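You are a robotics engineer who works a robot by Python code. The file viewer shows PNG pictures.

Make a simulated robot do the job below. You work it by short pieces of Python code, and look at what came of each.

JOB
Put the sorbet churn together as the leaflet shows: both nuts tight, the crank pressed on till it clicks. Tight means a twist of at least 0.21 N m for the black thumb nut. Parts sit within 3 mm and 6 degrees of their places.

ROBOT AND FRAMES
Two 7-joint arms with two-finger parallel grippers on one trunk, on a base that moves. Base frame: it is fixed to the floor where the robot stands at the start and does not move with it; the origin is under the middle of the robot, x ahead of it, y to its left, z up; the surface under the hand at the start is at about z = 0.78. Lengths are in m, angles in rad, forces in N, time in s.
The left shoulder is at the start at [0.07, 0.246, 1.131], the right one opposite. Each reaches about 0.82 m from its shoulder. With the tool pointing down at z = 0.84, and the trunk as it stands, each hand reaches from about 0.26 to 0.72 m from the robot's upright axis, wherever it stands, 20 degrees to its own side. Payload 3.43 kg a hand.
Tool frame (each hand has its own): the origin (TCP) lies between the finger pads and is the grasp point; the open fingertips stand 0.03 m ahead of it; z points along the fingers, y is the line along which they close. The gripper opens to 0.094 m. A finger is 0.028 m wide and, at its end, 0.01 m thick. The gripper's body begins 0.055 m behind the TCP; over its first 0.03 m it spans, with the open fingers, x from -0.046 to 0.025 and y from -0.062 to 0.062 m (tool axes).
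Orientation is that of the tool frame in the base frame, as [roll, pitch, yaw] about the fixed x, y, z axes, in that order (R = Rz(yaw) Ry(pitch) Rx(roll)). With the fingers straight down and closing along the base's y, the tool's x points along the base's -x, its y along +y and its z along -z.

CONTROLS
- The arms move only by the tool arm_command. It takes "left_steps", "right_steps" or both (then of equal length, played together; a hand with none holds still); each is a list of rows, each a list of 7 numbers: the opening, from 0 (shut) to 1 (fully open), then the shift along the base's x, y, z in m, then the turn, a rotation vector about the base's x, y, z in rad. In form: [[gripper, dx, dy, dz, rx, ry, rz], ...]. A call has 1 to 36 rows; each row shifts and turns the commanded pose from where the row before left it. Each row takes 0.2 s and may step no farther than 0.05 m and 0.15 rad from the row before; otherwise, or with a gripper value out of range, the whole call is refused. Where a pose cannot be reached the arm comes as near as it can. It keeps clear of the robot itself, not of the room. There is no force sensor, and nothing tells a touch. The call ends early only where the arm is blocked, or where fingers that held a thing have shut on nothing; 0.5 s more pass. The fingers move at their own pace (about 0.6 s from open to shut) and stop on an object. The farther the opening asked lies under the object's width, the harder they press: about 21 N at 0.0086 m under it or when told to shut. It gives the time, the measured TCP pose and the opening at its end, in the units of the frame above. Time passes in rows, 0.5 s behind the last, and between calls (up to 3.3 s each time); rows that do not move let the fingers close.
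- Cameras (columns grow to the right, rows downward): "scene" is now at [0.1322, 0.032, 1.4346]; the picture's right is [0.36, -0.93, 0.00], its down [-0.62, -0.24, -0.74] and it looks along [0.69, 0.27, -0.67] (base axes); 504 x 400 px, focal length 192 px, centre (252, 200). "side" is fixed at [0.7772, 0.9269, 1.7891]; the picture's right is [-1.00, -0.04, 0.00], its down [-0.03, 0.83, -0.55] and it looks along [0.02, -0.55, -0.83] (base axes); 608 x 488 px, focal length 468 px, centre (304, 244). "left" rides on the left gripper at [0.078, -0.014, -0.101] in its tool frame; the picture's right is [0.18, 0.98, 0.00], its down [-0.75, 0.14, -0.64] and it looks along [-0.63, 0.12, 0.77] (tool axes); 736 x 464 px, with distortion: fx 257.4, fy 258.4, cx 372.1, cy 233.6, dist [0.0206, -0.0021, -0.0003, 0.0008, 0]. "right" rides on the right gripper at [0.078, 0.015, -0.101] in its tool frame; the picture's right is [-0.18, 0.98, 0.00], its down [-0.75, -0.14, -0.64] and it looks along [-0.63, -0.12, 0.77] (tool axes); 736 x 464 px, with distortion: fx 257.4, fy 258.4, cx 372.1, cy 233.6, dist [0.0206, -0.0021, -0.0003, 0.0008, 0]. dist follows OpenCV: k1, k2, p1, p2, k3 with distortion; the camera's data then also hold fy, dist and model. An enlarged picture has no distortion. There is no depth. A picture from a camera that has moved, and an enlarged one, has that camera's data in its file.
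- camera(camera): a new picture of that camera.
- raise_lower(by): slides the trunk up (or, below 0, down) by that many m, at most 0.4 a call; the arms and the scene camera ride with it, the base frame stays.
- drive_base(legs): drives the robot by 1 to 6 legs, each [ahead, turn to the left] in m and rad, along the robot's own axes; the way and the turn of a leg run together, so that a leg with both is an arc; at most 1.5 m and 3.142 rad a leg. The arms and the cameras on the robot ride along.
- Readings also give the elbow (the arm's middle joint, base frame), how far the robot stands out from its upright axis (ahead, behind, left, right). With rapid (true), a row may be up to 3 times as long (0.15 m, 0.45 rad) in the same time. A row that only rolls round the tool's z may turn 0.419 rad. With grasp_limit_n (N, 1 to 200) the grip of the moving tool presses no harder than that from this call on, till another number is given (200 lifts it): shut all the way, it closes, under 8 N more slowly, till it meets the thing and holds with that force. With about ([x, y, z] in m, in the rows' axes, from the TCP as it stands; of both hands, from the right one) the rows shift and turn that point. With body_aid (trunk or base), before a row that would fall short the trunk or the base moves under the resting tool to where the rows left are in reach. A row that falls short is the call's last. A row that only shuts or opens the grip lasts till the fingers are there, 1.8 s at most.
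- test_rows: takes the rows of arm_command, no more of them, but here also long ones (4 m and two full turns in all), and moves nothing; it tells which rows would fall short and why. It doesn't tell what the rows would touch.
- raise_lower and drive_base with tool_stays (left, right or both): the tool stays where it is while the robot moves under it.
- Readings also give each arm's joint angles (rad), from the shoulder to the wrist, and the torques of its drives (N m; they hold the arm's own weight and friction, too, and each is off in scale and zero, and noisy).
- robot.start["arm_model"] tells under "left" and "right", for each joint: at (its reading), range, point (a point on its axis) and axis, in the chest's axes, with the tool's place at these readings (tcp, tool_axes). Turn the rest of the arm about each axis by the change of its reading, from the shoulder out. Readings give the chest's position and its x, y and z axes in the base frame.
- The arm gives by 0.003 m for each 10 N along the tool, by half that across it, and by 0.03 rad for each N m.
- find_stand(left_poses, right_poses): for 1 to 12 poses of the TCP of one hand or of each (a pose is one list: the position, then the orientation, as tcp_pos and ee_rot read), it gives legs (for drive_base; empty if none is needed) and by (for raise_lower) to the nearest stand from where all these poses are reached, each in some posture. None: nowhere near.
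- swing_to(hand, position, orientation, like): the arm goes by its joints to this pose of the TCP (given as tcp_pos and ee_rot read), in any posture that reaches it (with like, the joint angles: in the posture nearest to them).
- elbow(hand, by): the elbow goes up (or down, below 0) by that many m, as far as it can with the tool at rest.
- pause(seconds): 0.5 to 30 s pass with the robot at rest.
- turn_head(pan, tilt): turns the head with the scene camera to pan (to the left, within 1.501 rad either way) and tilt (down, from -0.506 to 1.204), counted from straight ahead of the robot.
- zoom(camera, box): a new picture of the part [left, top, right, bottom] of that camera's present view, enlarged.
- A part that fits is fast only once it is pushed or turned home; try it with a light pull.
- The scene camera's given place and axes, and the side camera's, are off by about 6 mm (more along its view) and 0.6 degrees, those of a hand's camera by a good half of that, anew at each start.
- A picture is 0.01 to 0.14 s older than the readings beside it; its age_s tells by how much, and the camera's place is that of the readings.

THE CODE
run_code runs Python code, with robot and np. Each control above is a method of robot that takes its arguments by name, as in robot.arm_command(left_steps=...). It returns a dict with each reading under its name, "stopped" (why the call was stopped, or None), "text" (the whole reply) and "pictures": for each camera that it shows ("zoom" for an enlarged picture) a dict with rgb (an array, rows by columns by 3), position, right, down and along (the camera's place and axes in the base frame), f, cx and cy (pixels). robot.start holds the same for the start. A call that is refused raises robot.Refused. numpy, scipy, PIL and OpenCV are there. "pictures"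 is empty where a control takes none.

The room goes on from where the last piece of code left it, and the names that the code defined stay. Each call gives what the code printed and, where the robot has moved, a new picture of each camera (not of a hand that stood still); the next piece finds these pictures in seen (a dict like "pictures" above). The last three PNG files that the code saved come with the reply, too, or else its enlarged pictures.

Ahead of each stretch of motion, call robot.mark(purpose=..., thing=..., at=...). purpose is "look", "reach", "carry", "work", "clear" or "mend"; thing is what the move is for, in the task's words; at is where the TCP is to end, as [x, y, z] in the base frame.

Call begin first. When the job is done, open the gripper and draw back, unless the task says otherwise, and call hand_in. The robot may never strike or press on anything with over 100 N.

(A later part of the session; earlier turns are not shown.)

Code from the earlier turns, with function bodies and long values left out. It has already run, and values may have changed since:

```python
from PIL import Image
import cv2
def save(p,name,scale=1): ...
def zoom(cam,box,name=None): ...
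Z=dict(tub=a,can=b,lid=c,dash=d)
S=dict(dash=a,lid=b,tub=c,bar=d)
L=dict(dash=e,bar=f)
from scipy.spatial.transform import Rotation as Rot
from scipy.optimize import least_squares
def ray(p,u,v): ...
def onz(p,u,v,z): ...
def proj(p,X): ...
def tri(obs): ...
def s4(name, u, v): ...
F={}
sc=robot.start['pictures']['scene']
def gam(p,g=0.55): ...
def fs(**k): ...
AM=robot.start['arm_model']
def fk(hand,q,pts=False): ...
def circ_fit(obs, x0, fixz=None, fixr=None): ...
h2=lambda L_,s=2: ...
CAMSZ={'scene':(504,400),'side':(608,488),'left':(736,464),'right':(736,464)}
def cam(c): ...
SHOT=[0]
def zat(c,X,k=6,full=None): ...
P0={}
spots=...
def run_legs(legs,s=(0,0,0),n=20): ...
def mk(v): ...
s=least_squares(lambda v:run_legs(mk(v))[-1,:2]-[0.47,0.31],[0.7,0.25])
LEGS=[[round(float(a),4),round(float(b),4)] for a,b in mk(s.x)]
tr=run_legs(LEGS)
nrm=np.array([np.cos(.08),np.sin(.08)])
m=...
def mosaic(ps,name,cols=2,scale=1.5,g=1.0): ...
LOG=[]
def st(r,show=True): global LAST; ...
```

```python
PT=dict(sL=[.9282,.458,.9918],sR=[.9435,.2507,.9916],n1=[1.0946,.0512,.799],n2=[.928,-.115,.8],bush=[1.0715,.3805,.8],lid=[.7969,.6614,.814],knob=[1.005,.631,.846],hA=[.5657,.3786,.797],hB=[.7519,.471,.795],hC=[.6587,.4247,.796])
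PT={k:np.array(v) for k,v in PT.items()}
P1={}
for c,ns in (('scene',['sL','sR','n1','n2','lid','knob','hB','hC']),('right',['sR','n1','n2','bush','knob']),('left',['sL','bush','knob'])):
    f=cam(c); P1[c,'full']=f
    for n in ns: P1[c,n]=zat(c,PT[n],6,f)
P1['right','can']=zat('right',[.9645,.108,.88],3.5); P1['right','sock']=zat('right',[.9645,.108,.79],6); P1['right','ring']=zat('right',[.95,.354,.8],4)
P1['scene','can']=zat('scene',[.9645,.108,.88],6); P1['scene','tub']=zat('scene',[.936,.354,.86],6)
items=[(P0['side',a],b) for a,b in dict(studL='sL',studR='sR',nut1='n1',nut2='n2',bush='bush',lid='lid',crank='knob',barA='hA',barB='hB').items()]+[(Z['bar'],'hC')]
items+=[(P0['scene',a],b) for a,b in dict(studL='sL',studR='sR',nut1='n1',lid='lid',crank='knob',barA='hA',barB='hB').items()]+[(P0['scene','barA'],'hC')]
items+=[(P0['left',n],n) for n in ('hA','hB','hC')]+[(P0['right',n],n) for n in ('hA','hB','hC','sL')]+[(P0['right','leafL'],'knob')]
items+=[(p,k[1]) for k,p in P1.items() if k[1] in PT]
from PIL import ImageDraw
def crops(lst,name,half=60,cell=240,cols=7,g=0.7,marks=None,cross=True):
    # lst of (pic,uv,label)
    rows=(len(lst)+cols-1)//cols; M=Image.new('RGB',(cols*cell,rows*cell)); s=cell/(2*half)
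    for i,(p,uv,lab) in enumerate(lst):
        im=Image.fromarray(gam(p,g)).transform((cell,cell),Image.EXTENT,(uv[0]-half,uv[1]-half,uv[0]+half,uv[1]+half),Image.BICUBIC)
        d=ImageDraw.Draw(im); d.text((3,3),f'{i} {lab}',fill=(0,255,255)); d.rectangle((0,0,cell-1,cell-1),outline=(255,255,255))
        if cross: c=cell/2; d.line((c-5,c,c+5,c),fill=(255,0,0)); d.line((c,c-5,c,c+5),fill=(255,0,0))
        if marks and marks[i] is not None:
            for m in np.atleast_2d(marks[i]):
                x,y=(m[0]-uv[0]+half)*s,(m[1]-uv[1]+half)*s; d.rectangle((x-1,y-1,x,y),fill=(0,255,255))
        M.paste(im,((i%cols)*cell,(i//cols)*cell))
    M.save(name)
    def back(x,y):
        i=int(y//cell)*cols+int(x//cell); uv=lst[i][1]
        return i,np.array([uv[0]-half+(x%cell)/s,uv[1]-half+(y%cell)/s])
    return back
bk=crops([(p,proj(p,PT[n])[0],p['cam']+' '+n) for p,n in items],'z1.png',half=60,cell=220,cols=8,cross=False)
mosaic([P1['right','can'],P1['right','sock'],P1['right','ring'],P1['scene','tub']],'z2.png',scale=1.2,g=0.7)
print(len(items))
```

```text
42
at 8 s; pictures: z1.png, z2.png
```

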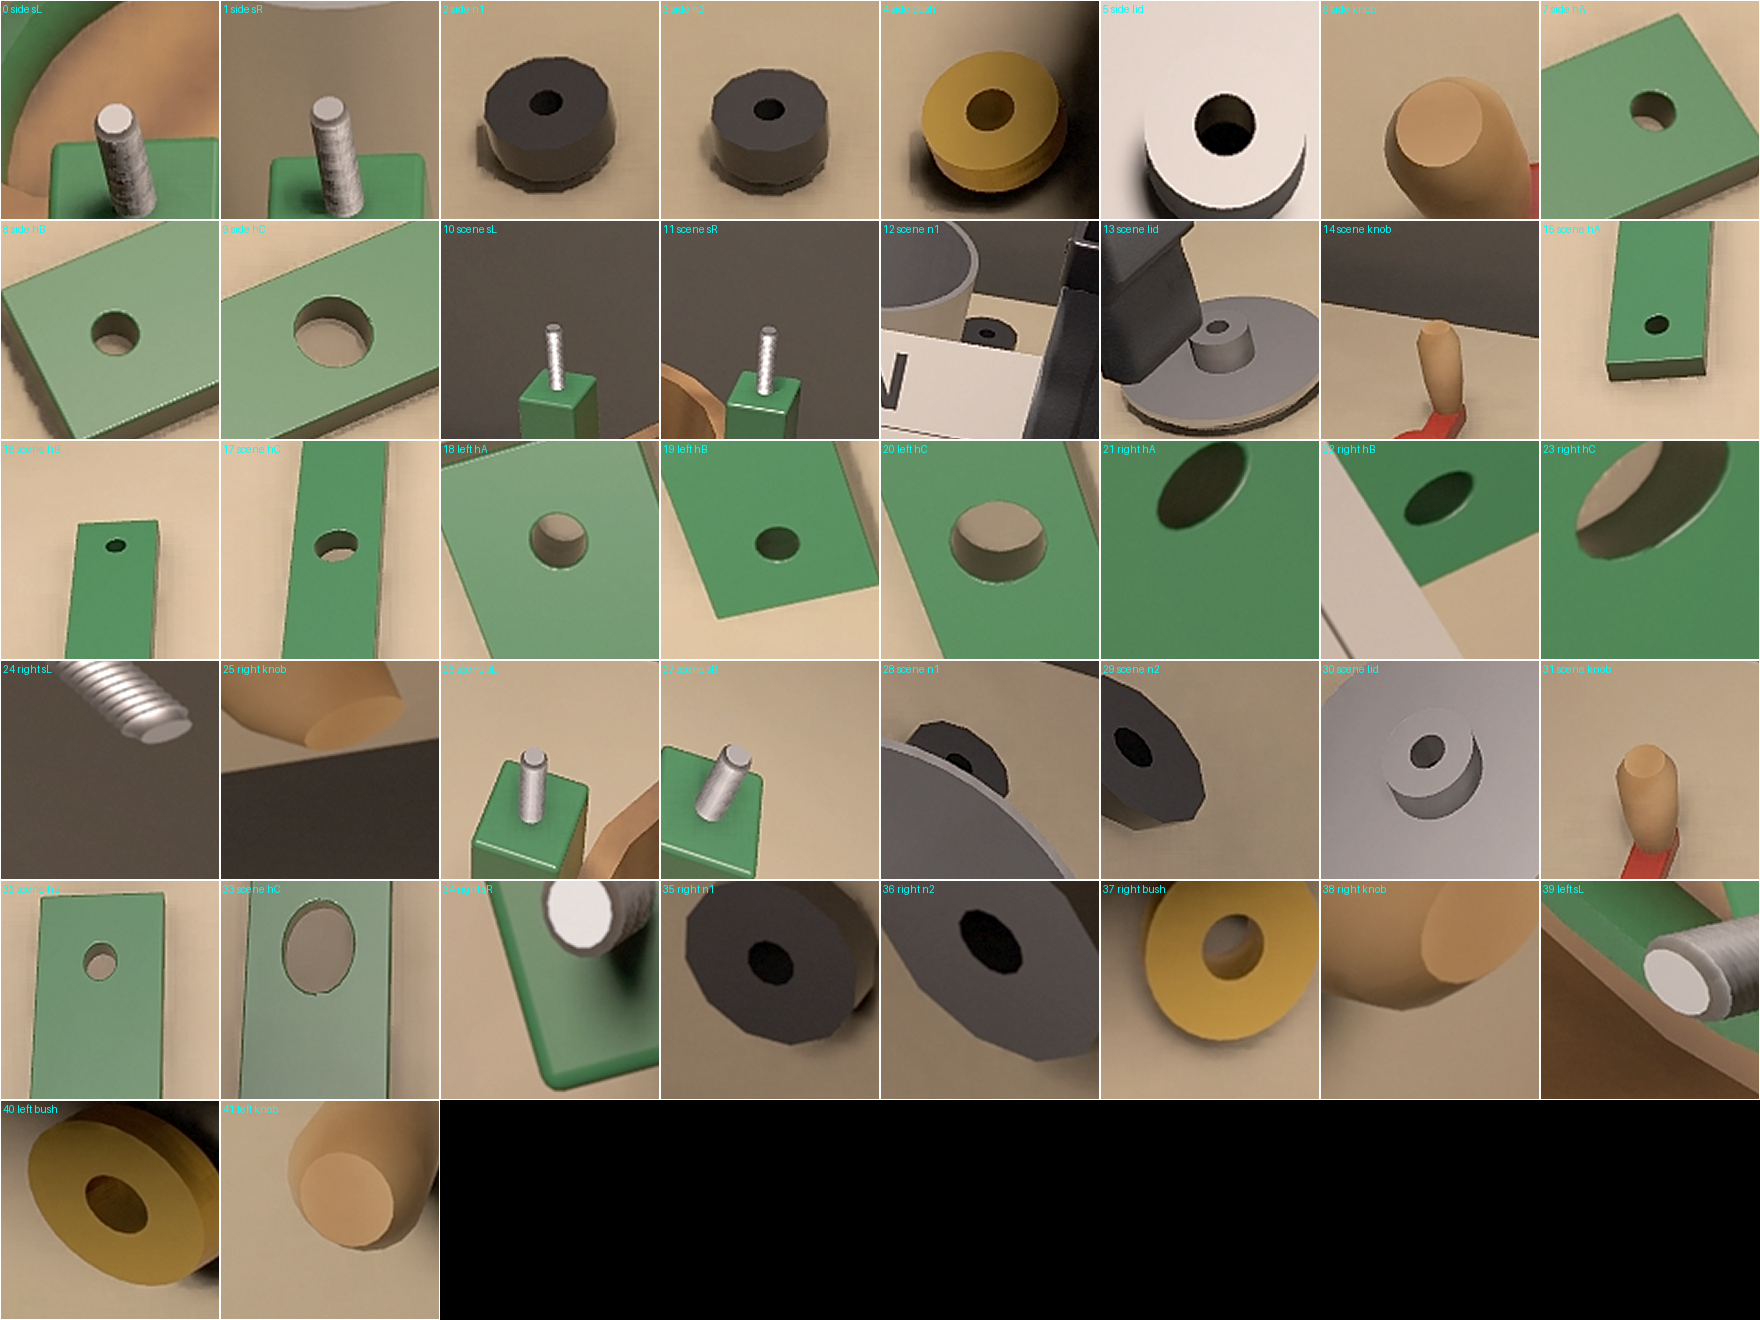

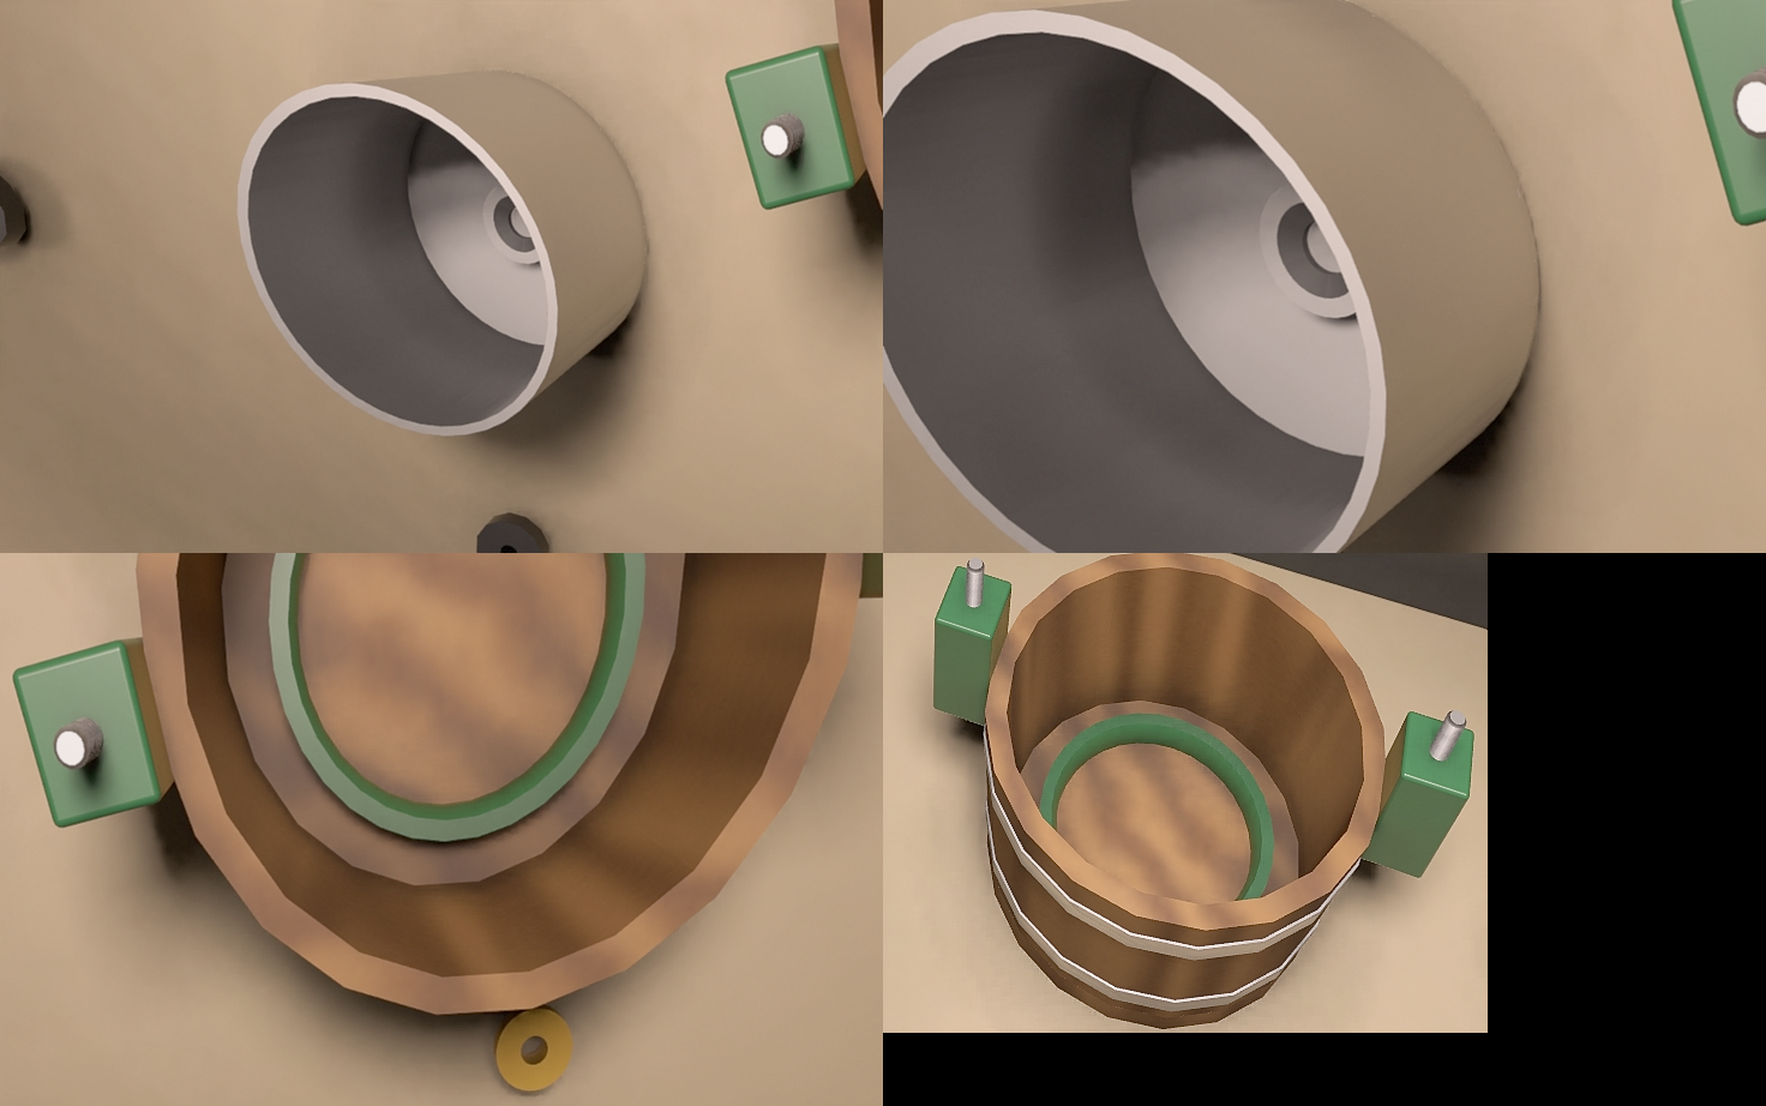

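```python
clicks=[(115.5,119),(328,109),(546,102.5),(769,109.5),(990,109.5),(1225,124.5),(1439,123.5),(1653,111),(115.5,333.5),(333.5,331.5),(553.5,327.5),(768.5,329.5),(987,333.5),(1217.5,327),(1436,326),(1657,324.5),(115.5,545.5),(336,546),(558.5,541),(777.5,544),(998,541.5),(1203,484),(1439,498),None,(166,731),(353.5,723),(534,756.5),(737,756.5),None,(1133,747),(1427.5,751.5),(1644.5,761.5),(100,961),(318.5,947),(580,912),(771,962.5),(991,941.5),(1232.5,947),None,(1676,982),(116.5,1204),(346.5,1199.5)]
OBS=[]
for (p,n),c in zip(items,clicks):
    if c is None: continue
    i,uv=bk(*c); assert items[i][0] is p
    OBS.append((p,n,uv))
CAMS=['scene','side','left','right']
CAL={c:np.zeros(6) for c in CAMS}; SH={}
def cor(p,cal=None,sh=None):
    cal=CAL if cal is None else cal; sh=SH if sh is None else sh
    if p.get('cor'): return p
    e=cal[p['cam']]+sh.get((p['cam'],p.get('shot')),0)
    A=np.array([p['right'],p['down'],p['along']]).T
    B=A@cv2.Rodrigues(e[3:6])[0]
    q=dict(p); q.update(position=np.array(p['position'])+A@e[:3],right=B[:,0],down=B[:,1],along=B[:,2],cor=True); return q
EXTRA=[]  # functions (pts,cal,sh)->residuals
SAMEZ=[('sL','sR'),('n1','n2'),('hA','hB'),('hA','hC')]
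def BA(verbose=True):
    global CAL,SH
    names=sorted({n for _,n,_ in OBS}); shots=sorted({(p['cam'],p['shot']) for p,_,_ in OBS if p['cam']!='side'})
    def un(x):
        cal={c:x[6*i:6*i+6] for i,c in enumerate(CAMS)}; o=24
        pts={n:x[o+3*i:o+3*i+3] for i,n in enumerate(names)}; o+=3*len(names)
        sh={s:x[o+6*i:o+6*i+6] for i,s in enumerate(shots)}
        return cal,pts,sh
    def res(x):
        cal,pts,sh=un(x); r=[]
        for p,n,uv in OBS: r+=list((proj(cor(p,cal,sh),pts[n])[0]-uv)/(0.7 if p['cam'] in('side','scene') else 1.2))
        for c in CAMS:
            k=1 if c in('side','scene') else .55
            r+=list(cal[c]/(k*np.array([.004,.004,.007,.007,.007,.007])))
        for s in shots: r+=list(sh[s]/np.array([.0004,.0004,.0004,.0008,.0008,.0008]))
        for a,b in SAMEZ:
            if a in pts and b in pts: r.append((pts[a][2]-pts[b][2])/.0001)
        for f in EXTRA: r+=list(f(pts,cal,sh))
        return np.array(r)
    x0=np.concatenate([CAL[c] for c in CAMS]+[PT[n] for n in names]+[SH.get(s,np.zeros(6)) for s in shots])
    s=least_squares(res,x0,x_scale=0.001,method='lm'); CAL,pts,SH=un(s.x); PT.update(pts)
    sdv=np.sqrt(np.diag(np.linalg.inv(s.jac.T@s.jac))); c2,p2,_=un(sdv)
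    if verbose:
        print('cost',2*s.cost,'n',len(s.fun)-len(x0))
        for c in CAMS: print(c,CAL[c],c2[c])
        for n in names: print(n,PT[n],p2[n])
        rr=s.fun[:2*len(OBS)].reshape(-1,2)
        for (p,n,uv),e in zip(OBS,rr):
            if np.abs(e).max()>2: print('  res',p['cam'],p['shot'],n,e)
BA()
for k,v in SH.items(): print(k,v)
```

```text
cost 17.224889498770136 n 52
scene [-0.0022 -0.0008 -0.0103 -0.0039 -0.0008 -0.0098] [0.0018 0.0017 0.0023 0.0014 0.0019 0.0015]
side [-0.     -0.0003  0.0038 -0.0035  0.0007  0.0016] [0.002  0.002  0.002  0.0018 0.0016 0.0014]
left [ 0.0008 -0.0018 -0.     -0.0009  0.001  -0.0016] [0.0016 0.0016 0.0023 0.002  0.0021 0.002 ]
right [-0.0002  0.0021  0.0031 -0.0014  0.0017  0.0033] [0.0016 0.0016 0.0023 0.0021 0.0014 0.0013]
bush [1.0689 0.3845 0.8015] [0.0021 0.0018 0.0023]
hA [0.5644 0.3802 0.7918] [0.002  0.0017 0.0021]
hB [0.7503 0.4735 0.7918] [0.002  0.0017 0.0021]
hC [0.6573 0.4268 0.7918] [0.002  0.0017 0.0021]
knob [1.0021 0.6347 0.8441] [0.002  0.0017 0.0022]
lid [0.7938 0.665  0.81  ] [0.002  0.0017 0.0022]
n1 [1.0932 0.0541 0.7983] [0.0022 0.002  0.0024]
n2 [ 0.926  -0.1092  0.7983] [0.0022 0.0022 0.0024]
sL [0.9257 0.4627 0.992 ] [0.0019 0.0016 0.0021]
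sR [0.9417 0.2555 0.992 ] [0.002  0.0017 0.0021]
('left', 0) [-0.0001 -0.0001 -0.      0.0002 -0.0003 -0.0001]
('left', 2) [ 0.0002  0.      0.     -0.0003  0.0003 -0.    ]
('right', 0) [ 0.0002  0.0001  0.     -0.0002  0.0004  0.0004]
('right', 2) [-0.0002 -0.      0.      0.0001 -0.0003 -0.0002]
('scene', 0) [-0.      0.     -0.     -0.0001 -0.0001 -0.0002]
('scene', 2) [ 0.     -0.0001  0.      0.0001  0.0001  0.0001]
at 8 s; pictures: none, as the robot has not moved
```

```python
def pose(h,r=None):
    r=r or LAST; return np.array(r[h+'_tcp_pos']),Rot.from_euler('xyz',r[h+'_ee_rot']).as_matrix()
def overlay(p,lines,g=0.6,scale=1,col=(0,255,255),dots=False):
    im=Image.fromarray(gam(p,g)); im=im.resize((int(im.width*scale),int(im.height*scale)),Image.BICUBIC); d=ImageDraw.Draw(im); q=cor(p)
    for ln in lines:
        uv=proj(q,np.array(ln))*scale-0.5
        if dots or len(uv)==1:
            for u,v in uv: d.rectangle((round(u)-1,round(v)-1,round(u)+1,round(v)+1),fill=col) if len(uv)==1 else d.rectangle((round(u-.5),round(v-.5),round(u-.5)+1,round(v-.5)+1),fill=col)
        else: d.line([(round(a),round(b)) for a,b in uv],fill=col)
    return np.array(im)
def padlines(T,R,w):
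    return [[T+R@np.array([x,s*w/2,z]) for x,z in [(-.014,-.03),(-.014,.03),(.014,.03),(.014,-.03)]] for s in (1,-1)]
ims=[];FING={}
for h in ('left','right'):
    T,R=pose(h); w=LAST[h+'_gripper_width']; f=P1[h,'full']
    print(h,'cam in tool',R.T@(f['position']-T),R.T@f['right'],R.T@f['along'])
    for s in (-1,1):
        p=zat(h,T+R@np.array([0,s*.05,.012]),5,f); FING[h,s]=p; ims.append(overlay(p,padlines(T,R,.094),scale=1.2))
mosaic(ims,'z1.png',scale=1)
ims=[]
for h in ('left','right'):
    T,R=pose(h)
    for s in (-1,1):
        p=zat('scene',T+R@np.array([0,s*.05,.0]),7); FING['scene',h,s]=p; ims.append(overlay(p,padlines(T,R,.094),scale=1.6))
mosaic(ims,'z2.png',scale=1)
POSE1={h:pose(h) for h in ('left','right')}
```

```text
left cam in tool [ 0.0778 -0.0137 -0.0992] [0.1821 0.9833 0.0016] [-0.6324  0.116   0.7659]
right cam in tool [ 0.0776  0.0162 -0.1013] [-0.1839  0.9829 -0.0001] [-0.631  -0.118   0.7667]
at 8 s; pictures: z1.png, z2.png
```

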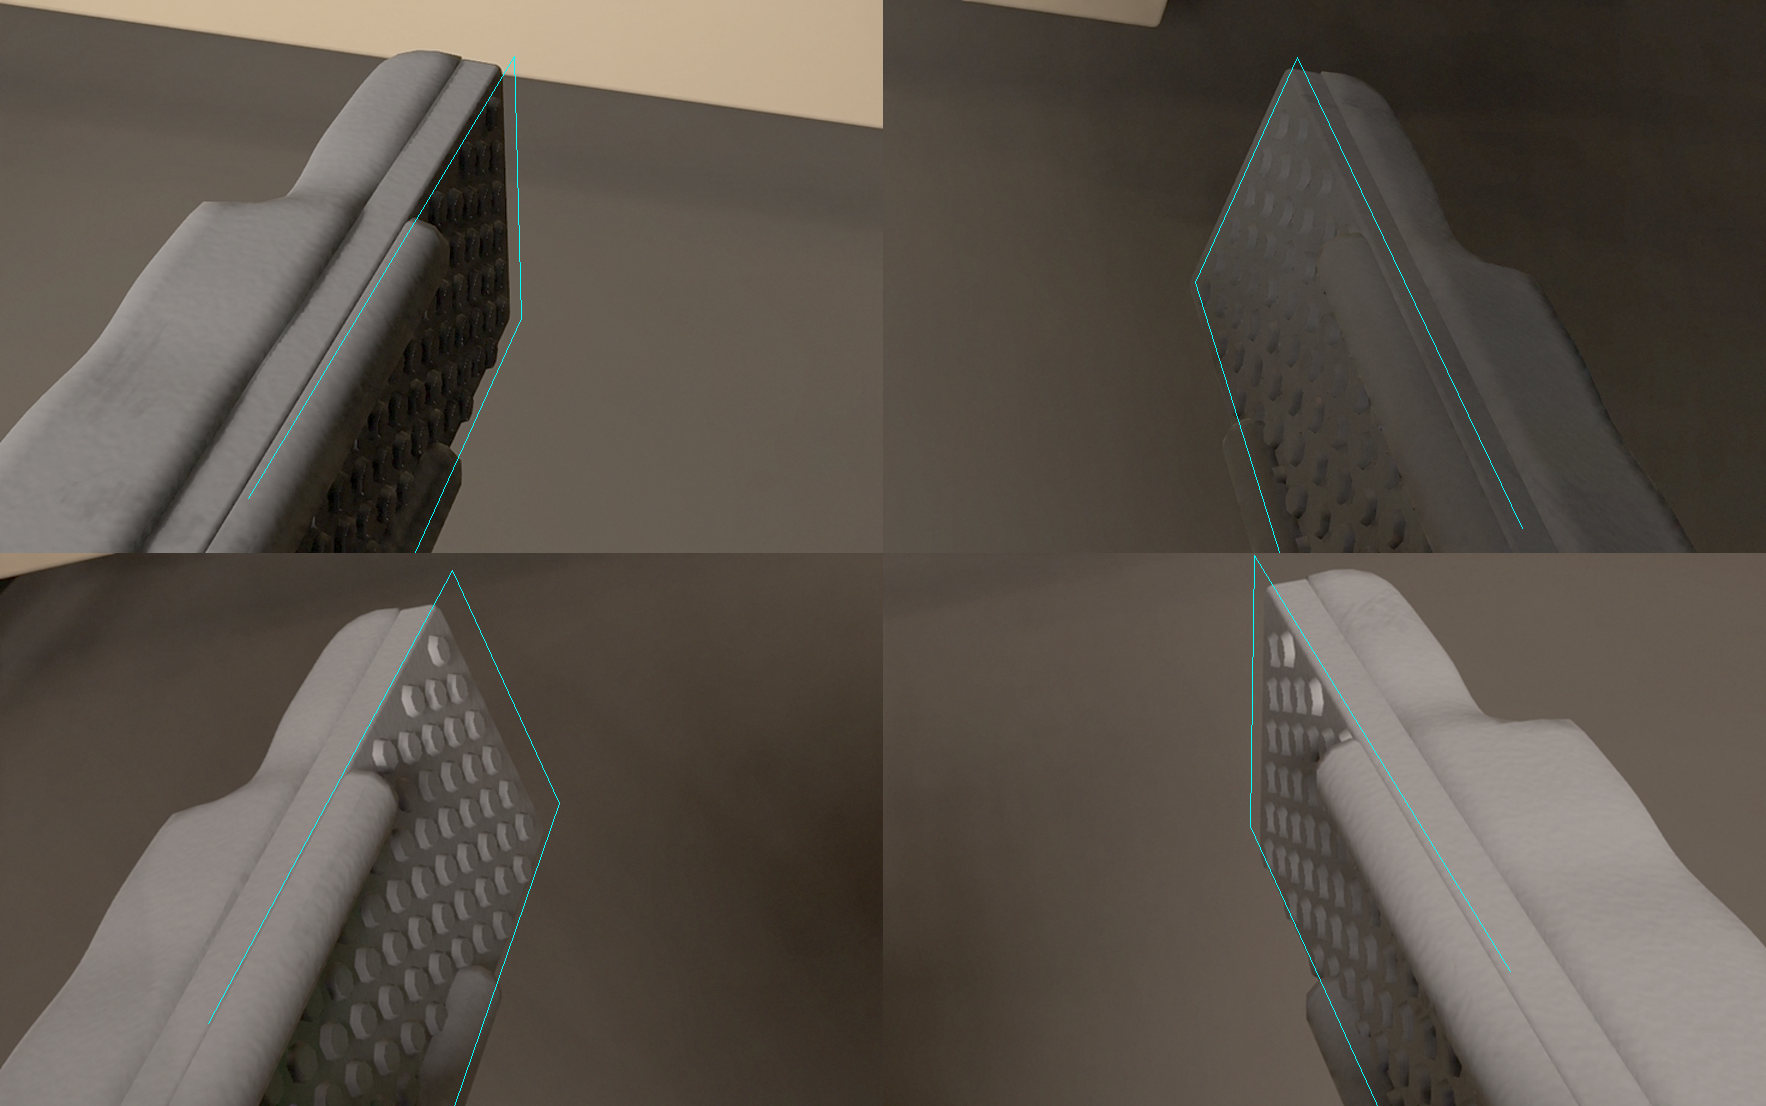

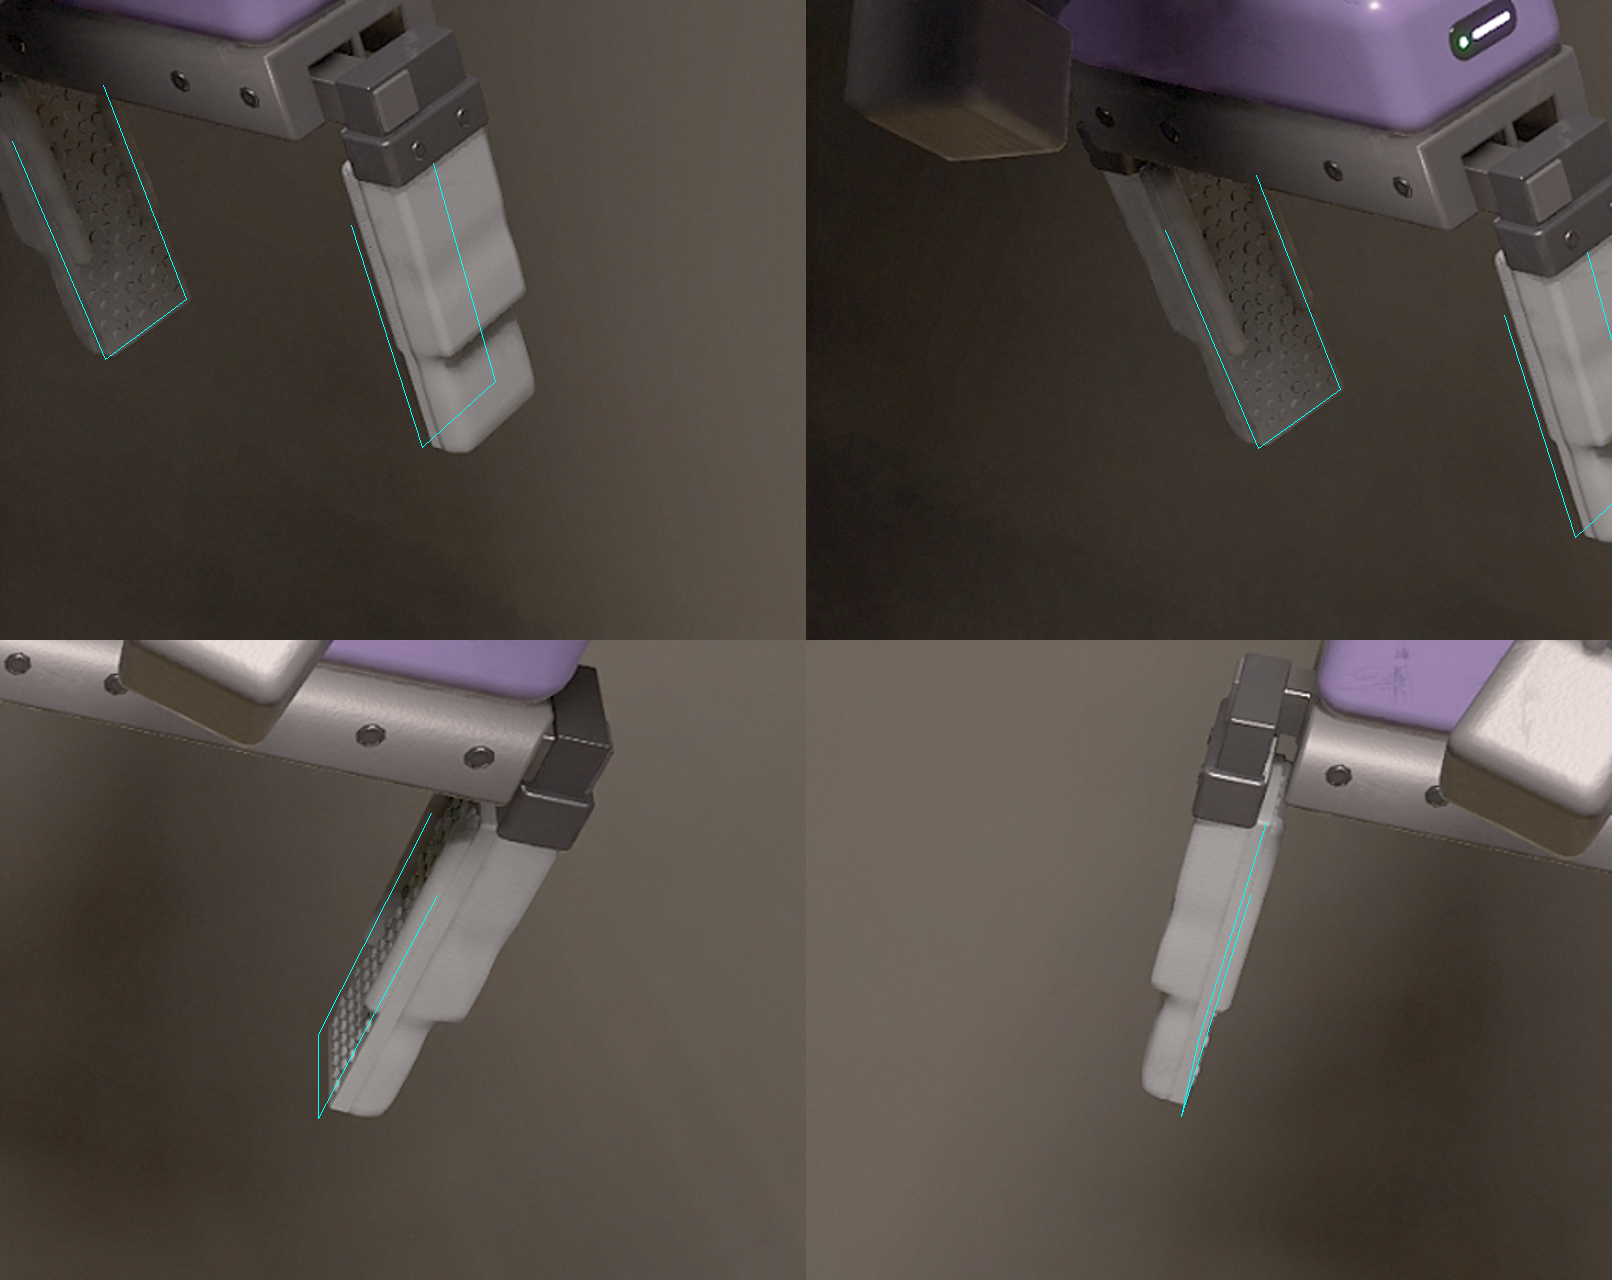

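```python
MOUNTOBS={'left':[],'right':[]}
def addmount(h,r,p):
    T,R=pose(h,r); MOUNTOBS[h].append((R.T@(np.array(p['position'])-T),R.T@np.array([p['right'],p['down'],p['along']]).T))
for h in MOUNTOBS:
    addmount(h,robot.start,robot.start['pictures'][h]); addmount(h,LAST,P1[h,'full'])
    p=robot.start['pictures'][h]; Rm=np.array(AM[h]['tool_axes']).T
    print(h,[m[0] for m in MOUNTOBS[h]],Rm.T@(p['position']-np.array(AM[h]['tcp'])-[0,0,1.1306])); print(Rm.T@np.array([p['right'],p['down'],p['along']]).T); print(np.mean([m[1] for m in MOUNTOBS[h]],0))
    print(seen[h]['position'],P1[h,'full']['position'])
MOUNT={'left':(np.array([.078,-.014,-.101]),Rot.from_matrix(np.array([m[1] for m in MOUNTOBS['left']])).mean().as_matrix()),'right':(np.array([.078,.015,-.101]),Rot.from_matrix(np.array([m[1] for m in MOUNTOBS['right']])).mean().as_matrix())}
def tool_from(p):
    t,M=MOUNT[p['cam']]; A=Rot.from_matrix(np.array([p['right'],p['down'],p['along']]).T).as_matrix(); R=A@M.T
    return np.array(p['position'])-R@t,R
FO=[]
def mz(x,y,W,H,s): return np.array([(x%W)/s,(y%H)/s])
Wm,Hm=883,int(FING['left',1]['rgb'].shape[0]*1.2); print(Wm,Hm,[FING[k]['rgb'].shape for k in FING])
for h,s,a,b in [('left',-1,(501,65),(510,320)),('left',1,(1285,69),(1191,277)),('right',-1,(435,605),(542,828)),('right',1,(1267,587),(1261,850))]:
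    for sx,c in ((1,a),(-1,b)): FO.append((FING[h,s],P1[h,'full'],sx,s,mz(*c,Wm,Hm,1.2),2.0 if sx>0 else 3.0))
for h,s,k,sx,c in [('left',1,1,1,(1258,446)),('left',1,1,-1,(1341,388)),('left',-1,-1,1,(432,446)),('right',-1,-1,1,(331,1107)),('right',-1,-1,-1,(328,1028)),('right',1,1,1,(1184,1105))]:
    FO.append((FING['scene',h,k],P1[h,'full'],sx,s,mz(*c,806,640,1.6),1.5))
PT['pad']=np.array([.0135,.048,.03])
def fing_res(pts,cal,sh):
    a,b,c=pts['pad']; r=[(c-.0297)/.0005]
    for p,ph,sx,sy,uv,sg in FO:
        T,R=tool_from(ph); r+=list((proj(cor(p,cal,{}),T+R@np.array([sx*a,sy*b,c]))[0]-uv)/sg)
    return r
EXTRA[:]=[fing_res]
import inspect
XN=['pad']; SHS=np.array([.0002,.0002,.0002,.0004,.0004,.0004])
def BA(verbose=True):
    global CAL,SH
    names=sorted({n for _,n,_ in OBS})+XN; shots=sorted({(p['cam'],p['shot']) for p,_,_ in OBS if p['cam']!='side'})
    def un(x):
        cal={c:x[6*i:6*i+6] for i,c in enumerate(CAMS)}; o=24
        pts={n:x[o+3*i:o+3*i+3] for i,n in enumerate(names)}; o+=3*len(names)
        sh={s:x[o+6*i:o+6*i+6] for i,s in enumerate(shots)}
        return cal,pts,sh
    def res(x):
        cal,pts,sh=un(x); r=[]
        for p,n,uv in OBS: r+=list((proj(cor(p,cal,sh),pts[n])[0]-uv)/(0.6 if p['cam'] in('side','scene') else 1.0))
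        for c in CAMS:
            k=1 if c in('side','scene') else .55
            r+=list(cal[c]/(k*np.array([.004,.004,.007,.007,.007,.007])))
        for s in shots: r+=list(sh[s]/SHS)
        for a,b in SAMEZ:
            if a in pts and b in pts: r.append((pts[a][2]-pts[b][2])/.0001)
        for f in EXTRA: r+=list(f(pts,cal,sh))
        return np.array(r)
    x0=np.concatenate([CAL[c] for c in CAMS]+[PT[n] for n in names]+[SH.get(s,np.zeros(6)) for s in shots])
    s=least_squares(res,x0,x_scale=0.001,method='lm'); CAL,pts,SH=un(s.x); PT.update(pts)
    sdv=np.sqrt(np.diag(np.linalg.inv(s.jac.T@s.jac))); c2,p2,_=un(sdv)
    if verbose:
        print('cost',2*s.cost,'n',len(s.fun)-len(x0))
        for c in CAMS: print(c,CAL[c],c2[c])
        for n in names: print(n,PT[n],p2[n])
        rr=s.fun[:2*len(OBS)].reshape(-1,2)
        for (p,n,uv),e in zip(OBS,rr):
            if np.abs(e).max()>2: print('  res',p['cam'],p['shot'],n,e)
BA(); print(np.round(fing_res(PT,CAL,SH),1))
Hc=int(max(P1['right',k]['rgb'].shape[0] for k in ('can','sock','ring'))*1.2)
canobs=[(cor(Z['can']),h2([(389,470),(778,448),(596,316),(570,602)])),(cor(S['can']),h2([(238,378),(566,410),(378,304),(425,480)])),(cor(P1['right','can']),h2([(237,210),(345,84),(557,320),(447,436)],1.2))]
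CAN,e=circ_fit(canobs,[.96,.11,.92,.05]); print(CAN,e)
def circle(c,r,n=72,R=np.eye(3)):
    t=np.linspace(0,2*np.pi,n+1); return np.array(c)[:3]+np.stack([r*np.cos(t),r*np.sin(t),0*t],-1)@R.T
TC=(PT['sL']+PT['sR'])/2; ZT=PT['hC'][2]-.01; print(TC,ZT)
ln=[circle(CAN,CAN[3]),circle([*CAN[:2],ZT],CAN[3]),circle([*TC[:2],ZT+.01],.0502)]
mosaic([overlay(p,ln,scale=1.3,dots=True) for p in (P1['right','can'],P1['scene','can'],P1['right','ring'],P1['scene','tub'])],'z1.png',scale=1)
```

```text
left [array([ 0.0769, -0.0136, -0.1014]), array([ 0.0778, -0.0137, -0.0992])] [ 0.077  -0.0136 -0.1014]
[[ 0.1832 -0.7542 -0.6305]
 [ 0.9831  0.1403  0.1177]
 [-0.0003 -0.6415  0.7672]]
[[ 0.1833 -0.7534 -0.6315]
 [ 0.9831  0.1409  0.1172]
 [ 0.0007 -0.6423  0.7665]]
[0.8143 0.7106 1.3422] [0.8143 0.7106 1.3422]
right [array([ 0.0775,  0.0146, -0.1002]), array([ 0.0776,  0.0162, -0.1013])] [ 0.0771  0.0149 -0.0994]
[[-0.1838 -0.7547 -0.6298]
 [ 0.983  -0.1401 -0.1191]
 [ 0.0018 -0.641   0.7676]]
[[-0.1831 -0.7546 -0.6301]
 [ 0.9831 -0.1395 -0.1186]
 [ 0.0016 -0.6412  0.7674]]
[0.9228 0.3083 1.337 ] [0.9228 0.3083 1.337 ]
883 553 [(461, 736, 3), (461, 736, 3), (461, 736, 3), (461, 736, 3), (400, 504, 3), (400, 504, 3), (400, 504, 3), (400, 504, 3)]
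cost 47.84263288886932 n 78
scene [-0.0025 -0.     -0.0079 -0.004  -0.0027 -0.009 ] [0.0007 0.0007 0.0006 0.001  0.0011 0.0007]
side [ 0.0007 -0.0008  0.005  -0.0062  0.0002  0.0012] [0.0012 0.0012 0.0008 0.0011 0.0012 0.0009]
left [ 0.0016 -0.0025 -0.     -0.0011  0.0033 -0.0008] [0.0002 0.0004 0.0008 0.0011 0.0011 0.0011]
right [ 0.001  -0.0002  0.0045 -0.0018  0.0032  0.0046] [0.0002 0.0004 0.0007 0.0014 0.0009 0.0007]
bush [1.0683 0.3867 0.8002] [0.0007 0.0005 0.0011]
hA [0.5641 0.3821 0.7904] [0.0005 0.0004 0.0008]
hB [0.7501 0.4755 0.7904] [0.0006 0.0004 0.0008]
hC [0.6572 0.4288 0.7904] [0.0006 0.0004 0.0008]
knob [1.0015 0.6365 0.8431] [0.0006 0.0004 0.0008]
lid [0.7933 0.6667 0.8091] [0.0006 0.0005 0.0009]
n1 [1.0927 0.0568 0.7963] [0.0007 0.0007 0.0011]
n2 [ 0.9258 -0.106   0.7963] [0.0007 0.0008 0.0011]
sL [0.9251 0.4643 0.9907] [0.0005 0.0003 0.0007]
sR [0.9412 0.2576 0.9907] [0.0005 0.0003 0.0007]
pad [0.0135 0.0477 0.0296] [0.0001 0.0002 0.0005]
[-0.3 -0.6  0.6 -0.6 -1.   1.1 -0.6 -0.   1.4  0.7 -0.4  0.1 -0.1 -0.5  0.1 -0.1 -0.4  1.8  0.2 -0.1  0.5 -0.7  0.1 -0.4  0.3  0.6 -0.7 -0.3 -0.8]
[0.9632 0.1143 0.9135 0.0498] 0.00028792504851448363
[0.9332 0.361  0.9907] 0.780413757521359
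at 8 s; pictures: z1.png
```

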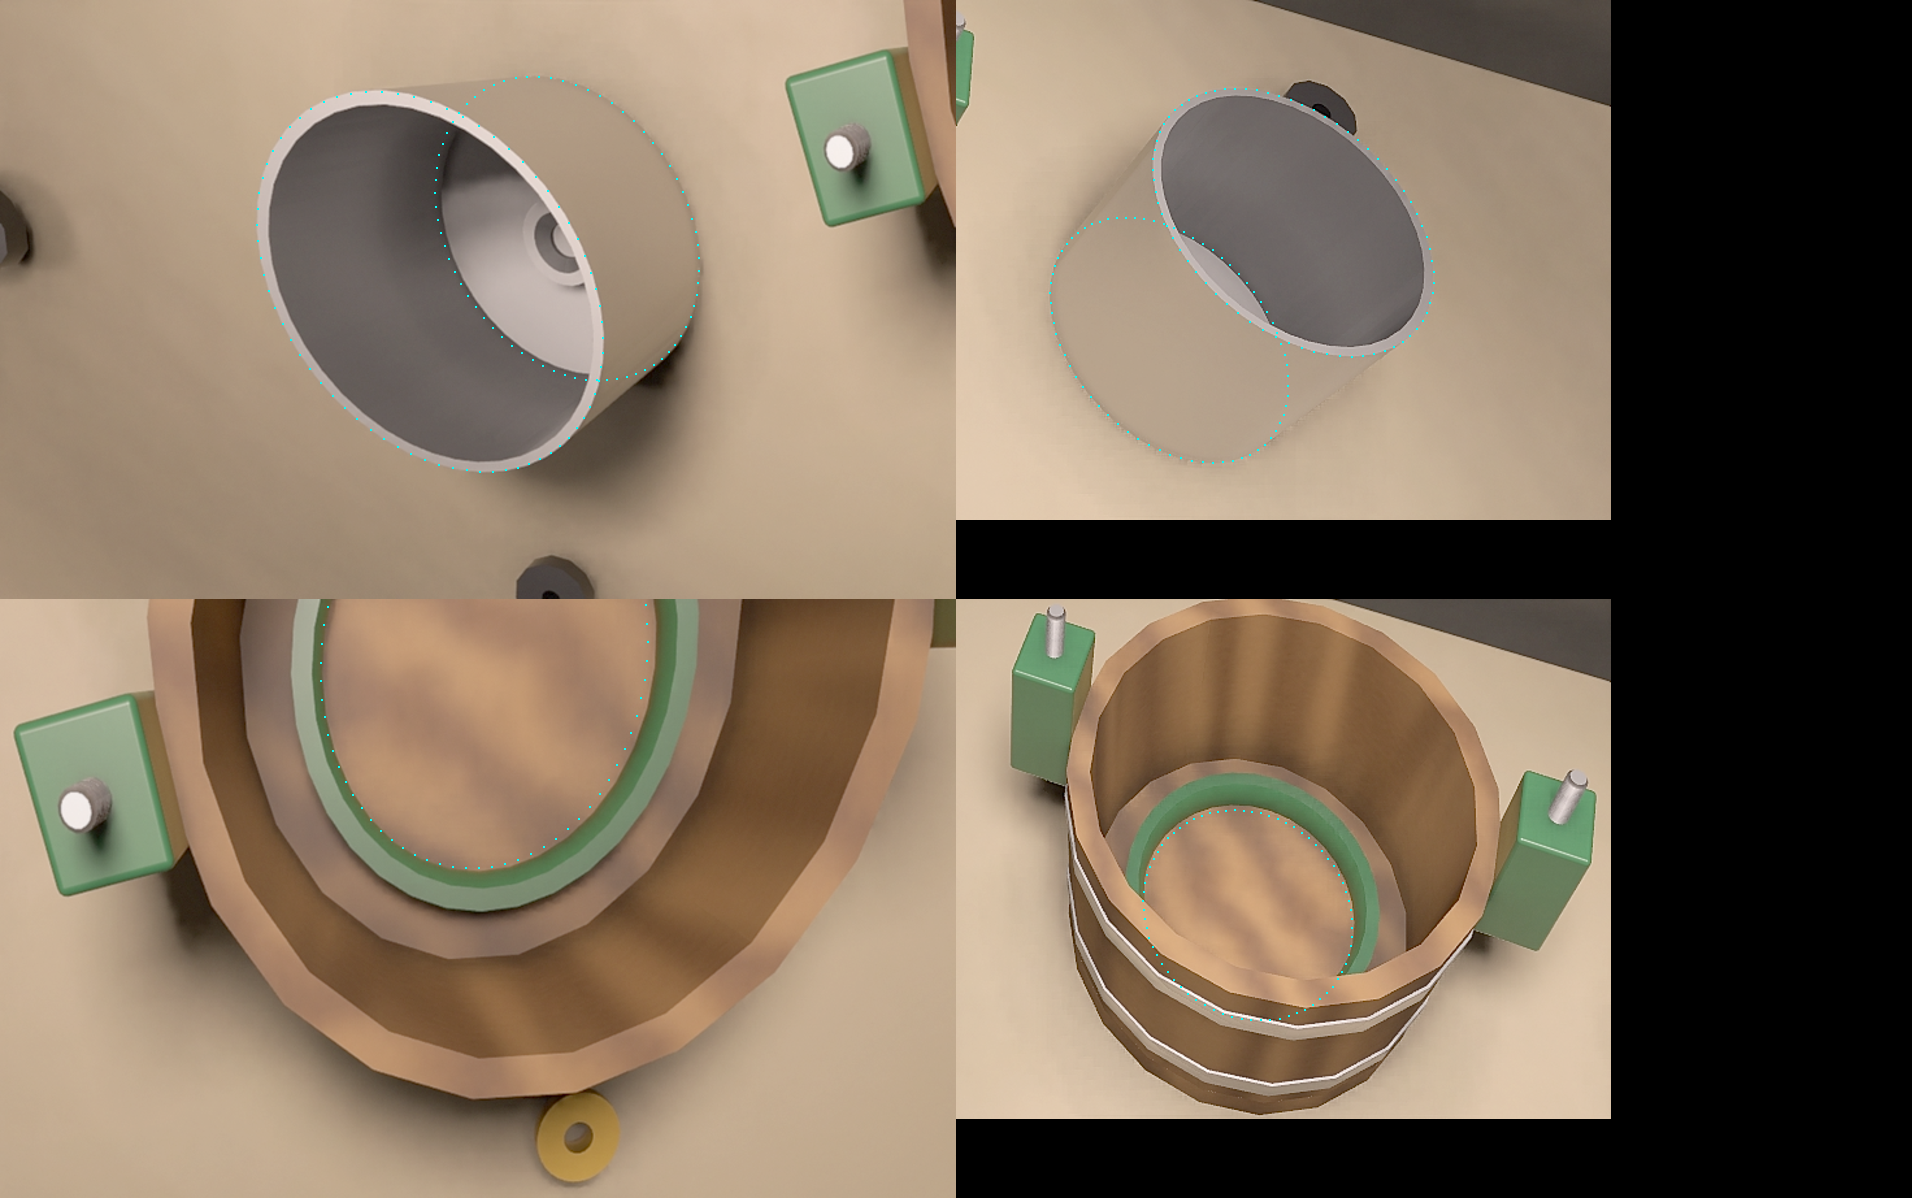

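```python
def ctri(obs): return tri([(cor(p),u,v) for p,u,v in obs])
for k in ('dashbot','dashtop','crankhub','studLb','studRb'): print(k,*ctri(F[k]))
zd=lambda u,v:(Z['dash'],(u-912)/1.5,v/1.5); ld=lambda u,v:(L['dash'],u/2,v/2)
print('arm corner',ctri([zd(1375,252),ld(566,529)]),ctri([zd(1411,475),ld(791,547)]),ctri([zd(1639,240),ld(689,240)]))
print('rack corner',ctri([zd(1675,170),ld(611,142),s4('dash',368,514)]),ctri([zd(1756,553),ld(1047,188),s4('dash',121,463)]),ctri([zd(1100,587),ld(721,805),s4('dash',412,176)]))
for n,uv in dict(bot=(1738,349),top=(986,384),step=(1047,382),b1=(1652,234),b2=(1702,465),b3=(1312,204),b4=(1364,535),b5=(1645,187),b6=(1711,519),r1=(1103,300),r2=(1066,300),e1=(1200,355),e2=(1200,395),e3=(1580,336),e4=(1580,375)).items(): print(n,onz(cor(Z['dash']),*zd(*uv)[1:],0.7995))
for z in (0.785,0.79,0.795): print('sock',z,[np.round(np.linalg.norm(onz(cor(P1['right','sock']),(u-883)/1.2,v/1.2,z)[:2]-CAN[:2]),4) for u,v in [(1261,240),(1335,317),(1277,240),(1330,298),(1303,240),(1308,245),(1335,273),(1133,190),(1350,456)]])
f=cam('scene'); P1['scene','dash']=zat('scene',[.65,.697,.8],7,f); P1['scene','lid2']=zat('scene',PT['lid']-[0,0,.015],10,f); P1['scene','crank']=zat('scene',[.975,.63,.81],12,f)
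mosaic([P1['scene','dash'],P1['scene','lid2'],P1['scene','crank'],P1['scene','n2']],'z1.png',scale=1.7,g=.7)
mosaic([P1['left','bush'],P1['left','knob'],P1['right','n2'],P0['left','dB']],'z2.png',scale=1.2,g=.6)
```

```text
dashbot [0.4836 0.683  0.7987] [0.0011, 0.0009, 0.0004]
dashtop [0.6827 0.7002 0.7981] [0.0002, 0.0002]
crankhub [0.9504 0.6266 0.8001] [0.0004, 0.0004]
studLb [0.9252 0.4648 0.9606] [0.0001, 0.0001]
studRb [0.9413 0.2576 0.9603] [0.0001, 0.0001]
arm corner (array([0.5775, 0.6632, 0.8027]), [0.0006, 0.0006]) (array([0.5724, 0.7197, 0.8017]), [0.0005, 0.0005]) (array([0.5057, 0.657 , 0.802 ]), [0.0006, 0.0006])
rack corner (array([0.4931, 0.6336, 0.793 ]), [0.002, 0.0027, 0.0046]) (array([0.4827, 0.7336, 0.7929]), [0.0002, 0.0007, 0.0005]) (array([0.6536, 0.7488, 0.7922]), [0.0007, 0.0012, 0.0007])
bot [0.4825 0.6836 0.7995]
top [0.6833 0.7004 0.7995]
step [0.6671 0.6992 0.7995]
b1 [0.5018 0.6542 0.7995]
b2 [0.4959 0.7135 0.7995]
b3 [0.5935 0.6497 0.7995]
b4 [0.5859 0.7342 0.7995]
b5 [0.5021 0.6416 0.7995]
b6 [0.4953 0.7268 0.7995]
r1 [0.6514 0.6774 0.7995]
r2 [0.6613 0.6778 0.7995]
e1 [0.6261 0.6907 0.7995]
e2 [0.6266 0.701  0.7995]
e3 [0.5243 0.6819 0.7995]
e4 [0.5254 0.6919 0.7995]
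sock 0.785 [np.float64(0.0158), np.float64(0.015), np.float64(0.0119), np.float64(0.0109), np.float64(0.0056), np.float64(0.0045), np.float64(0.0055), np.float64(0.0454), np.float64(0.0467)]
sock 0.79 [np.float64(0.0141), np.float64(0.0141), np.float64(0.0102), np.float64(0.0101), np.float64(0.0042), np.float64(0.0029), np.float64(0.0054), np.float64(0.0435), np.float64(0.0455)]
sock 0.795 [np.float64(0.0123), np.float64(0.0135), np.float64(0.0086), np.float64(0.0095), np.float64(0.0032), np.float64(0.0018), np.float64(0.0058), np.float64(0.0416), np.float64(0.0444)]
at 8 s; pictures: z1.png, z2.png
```

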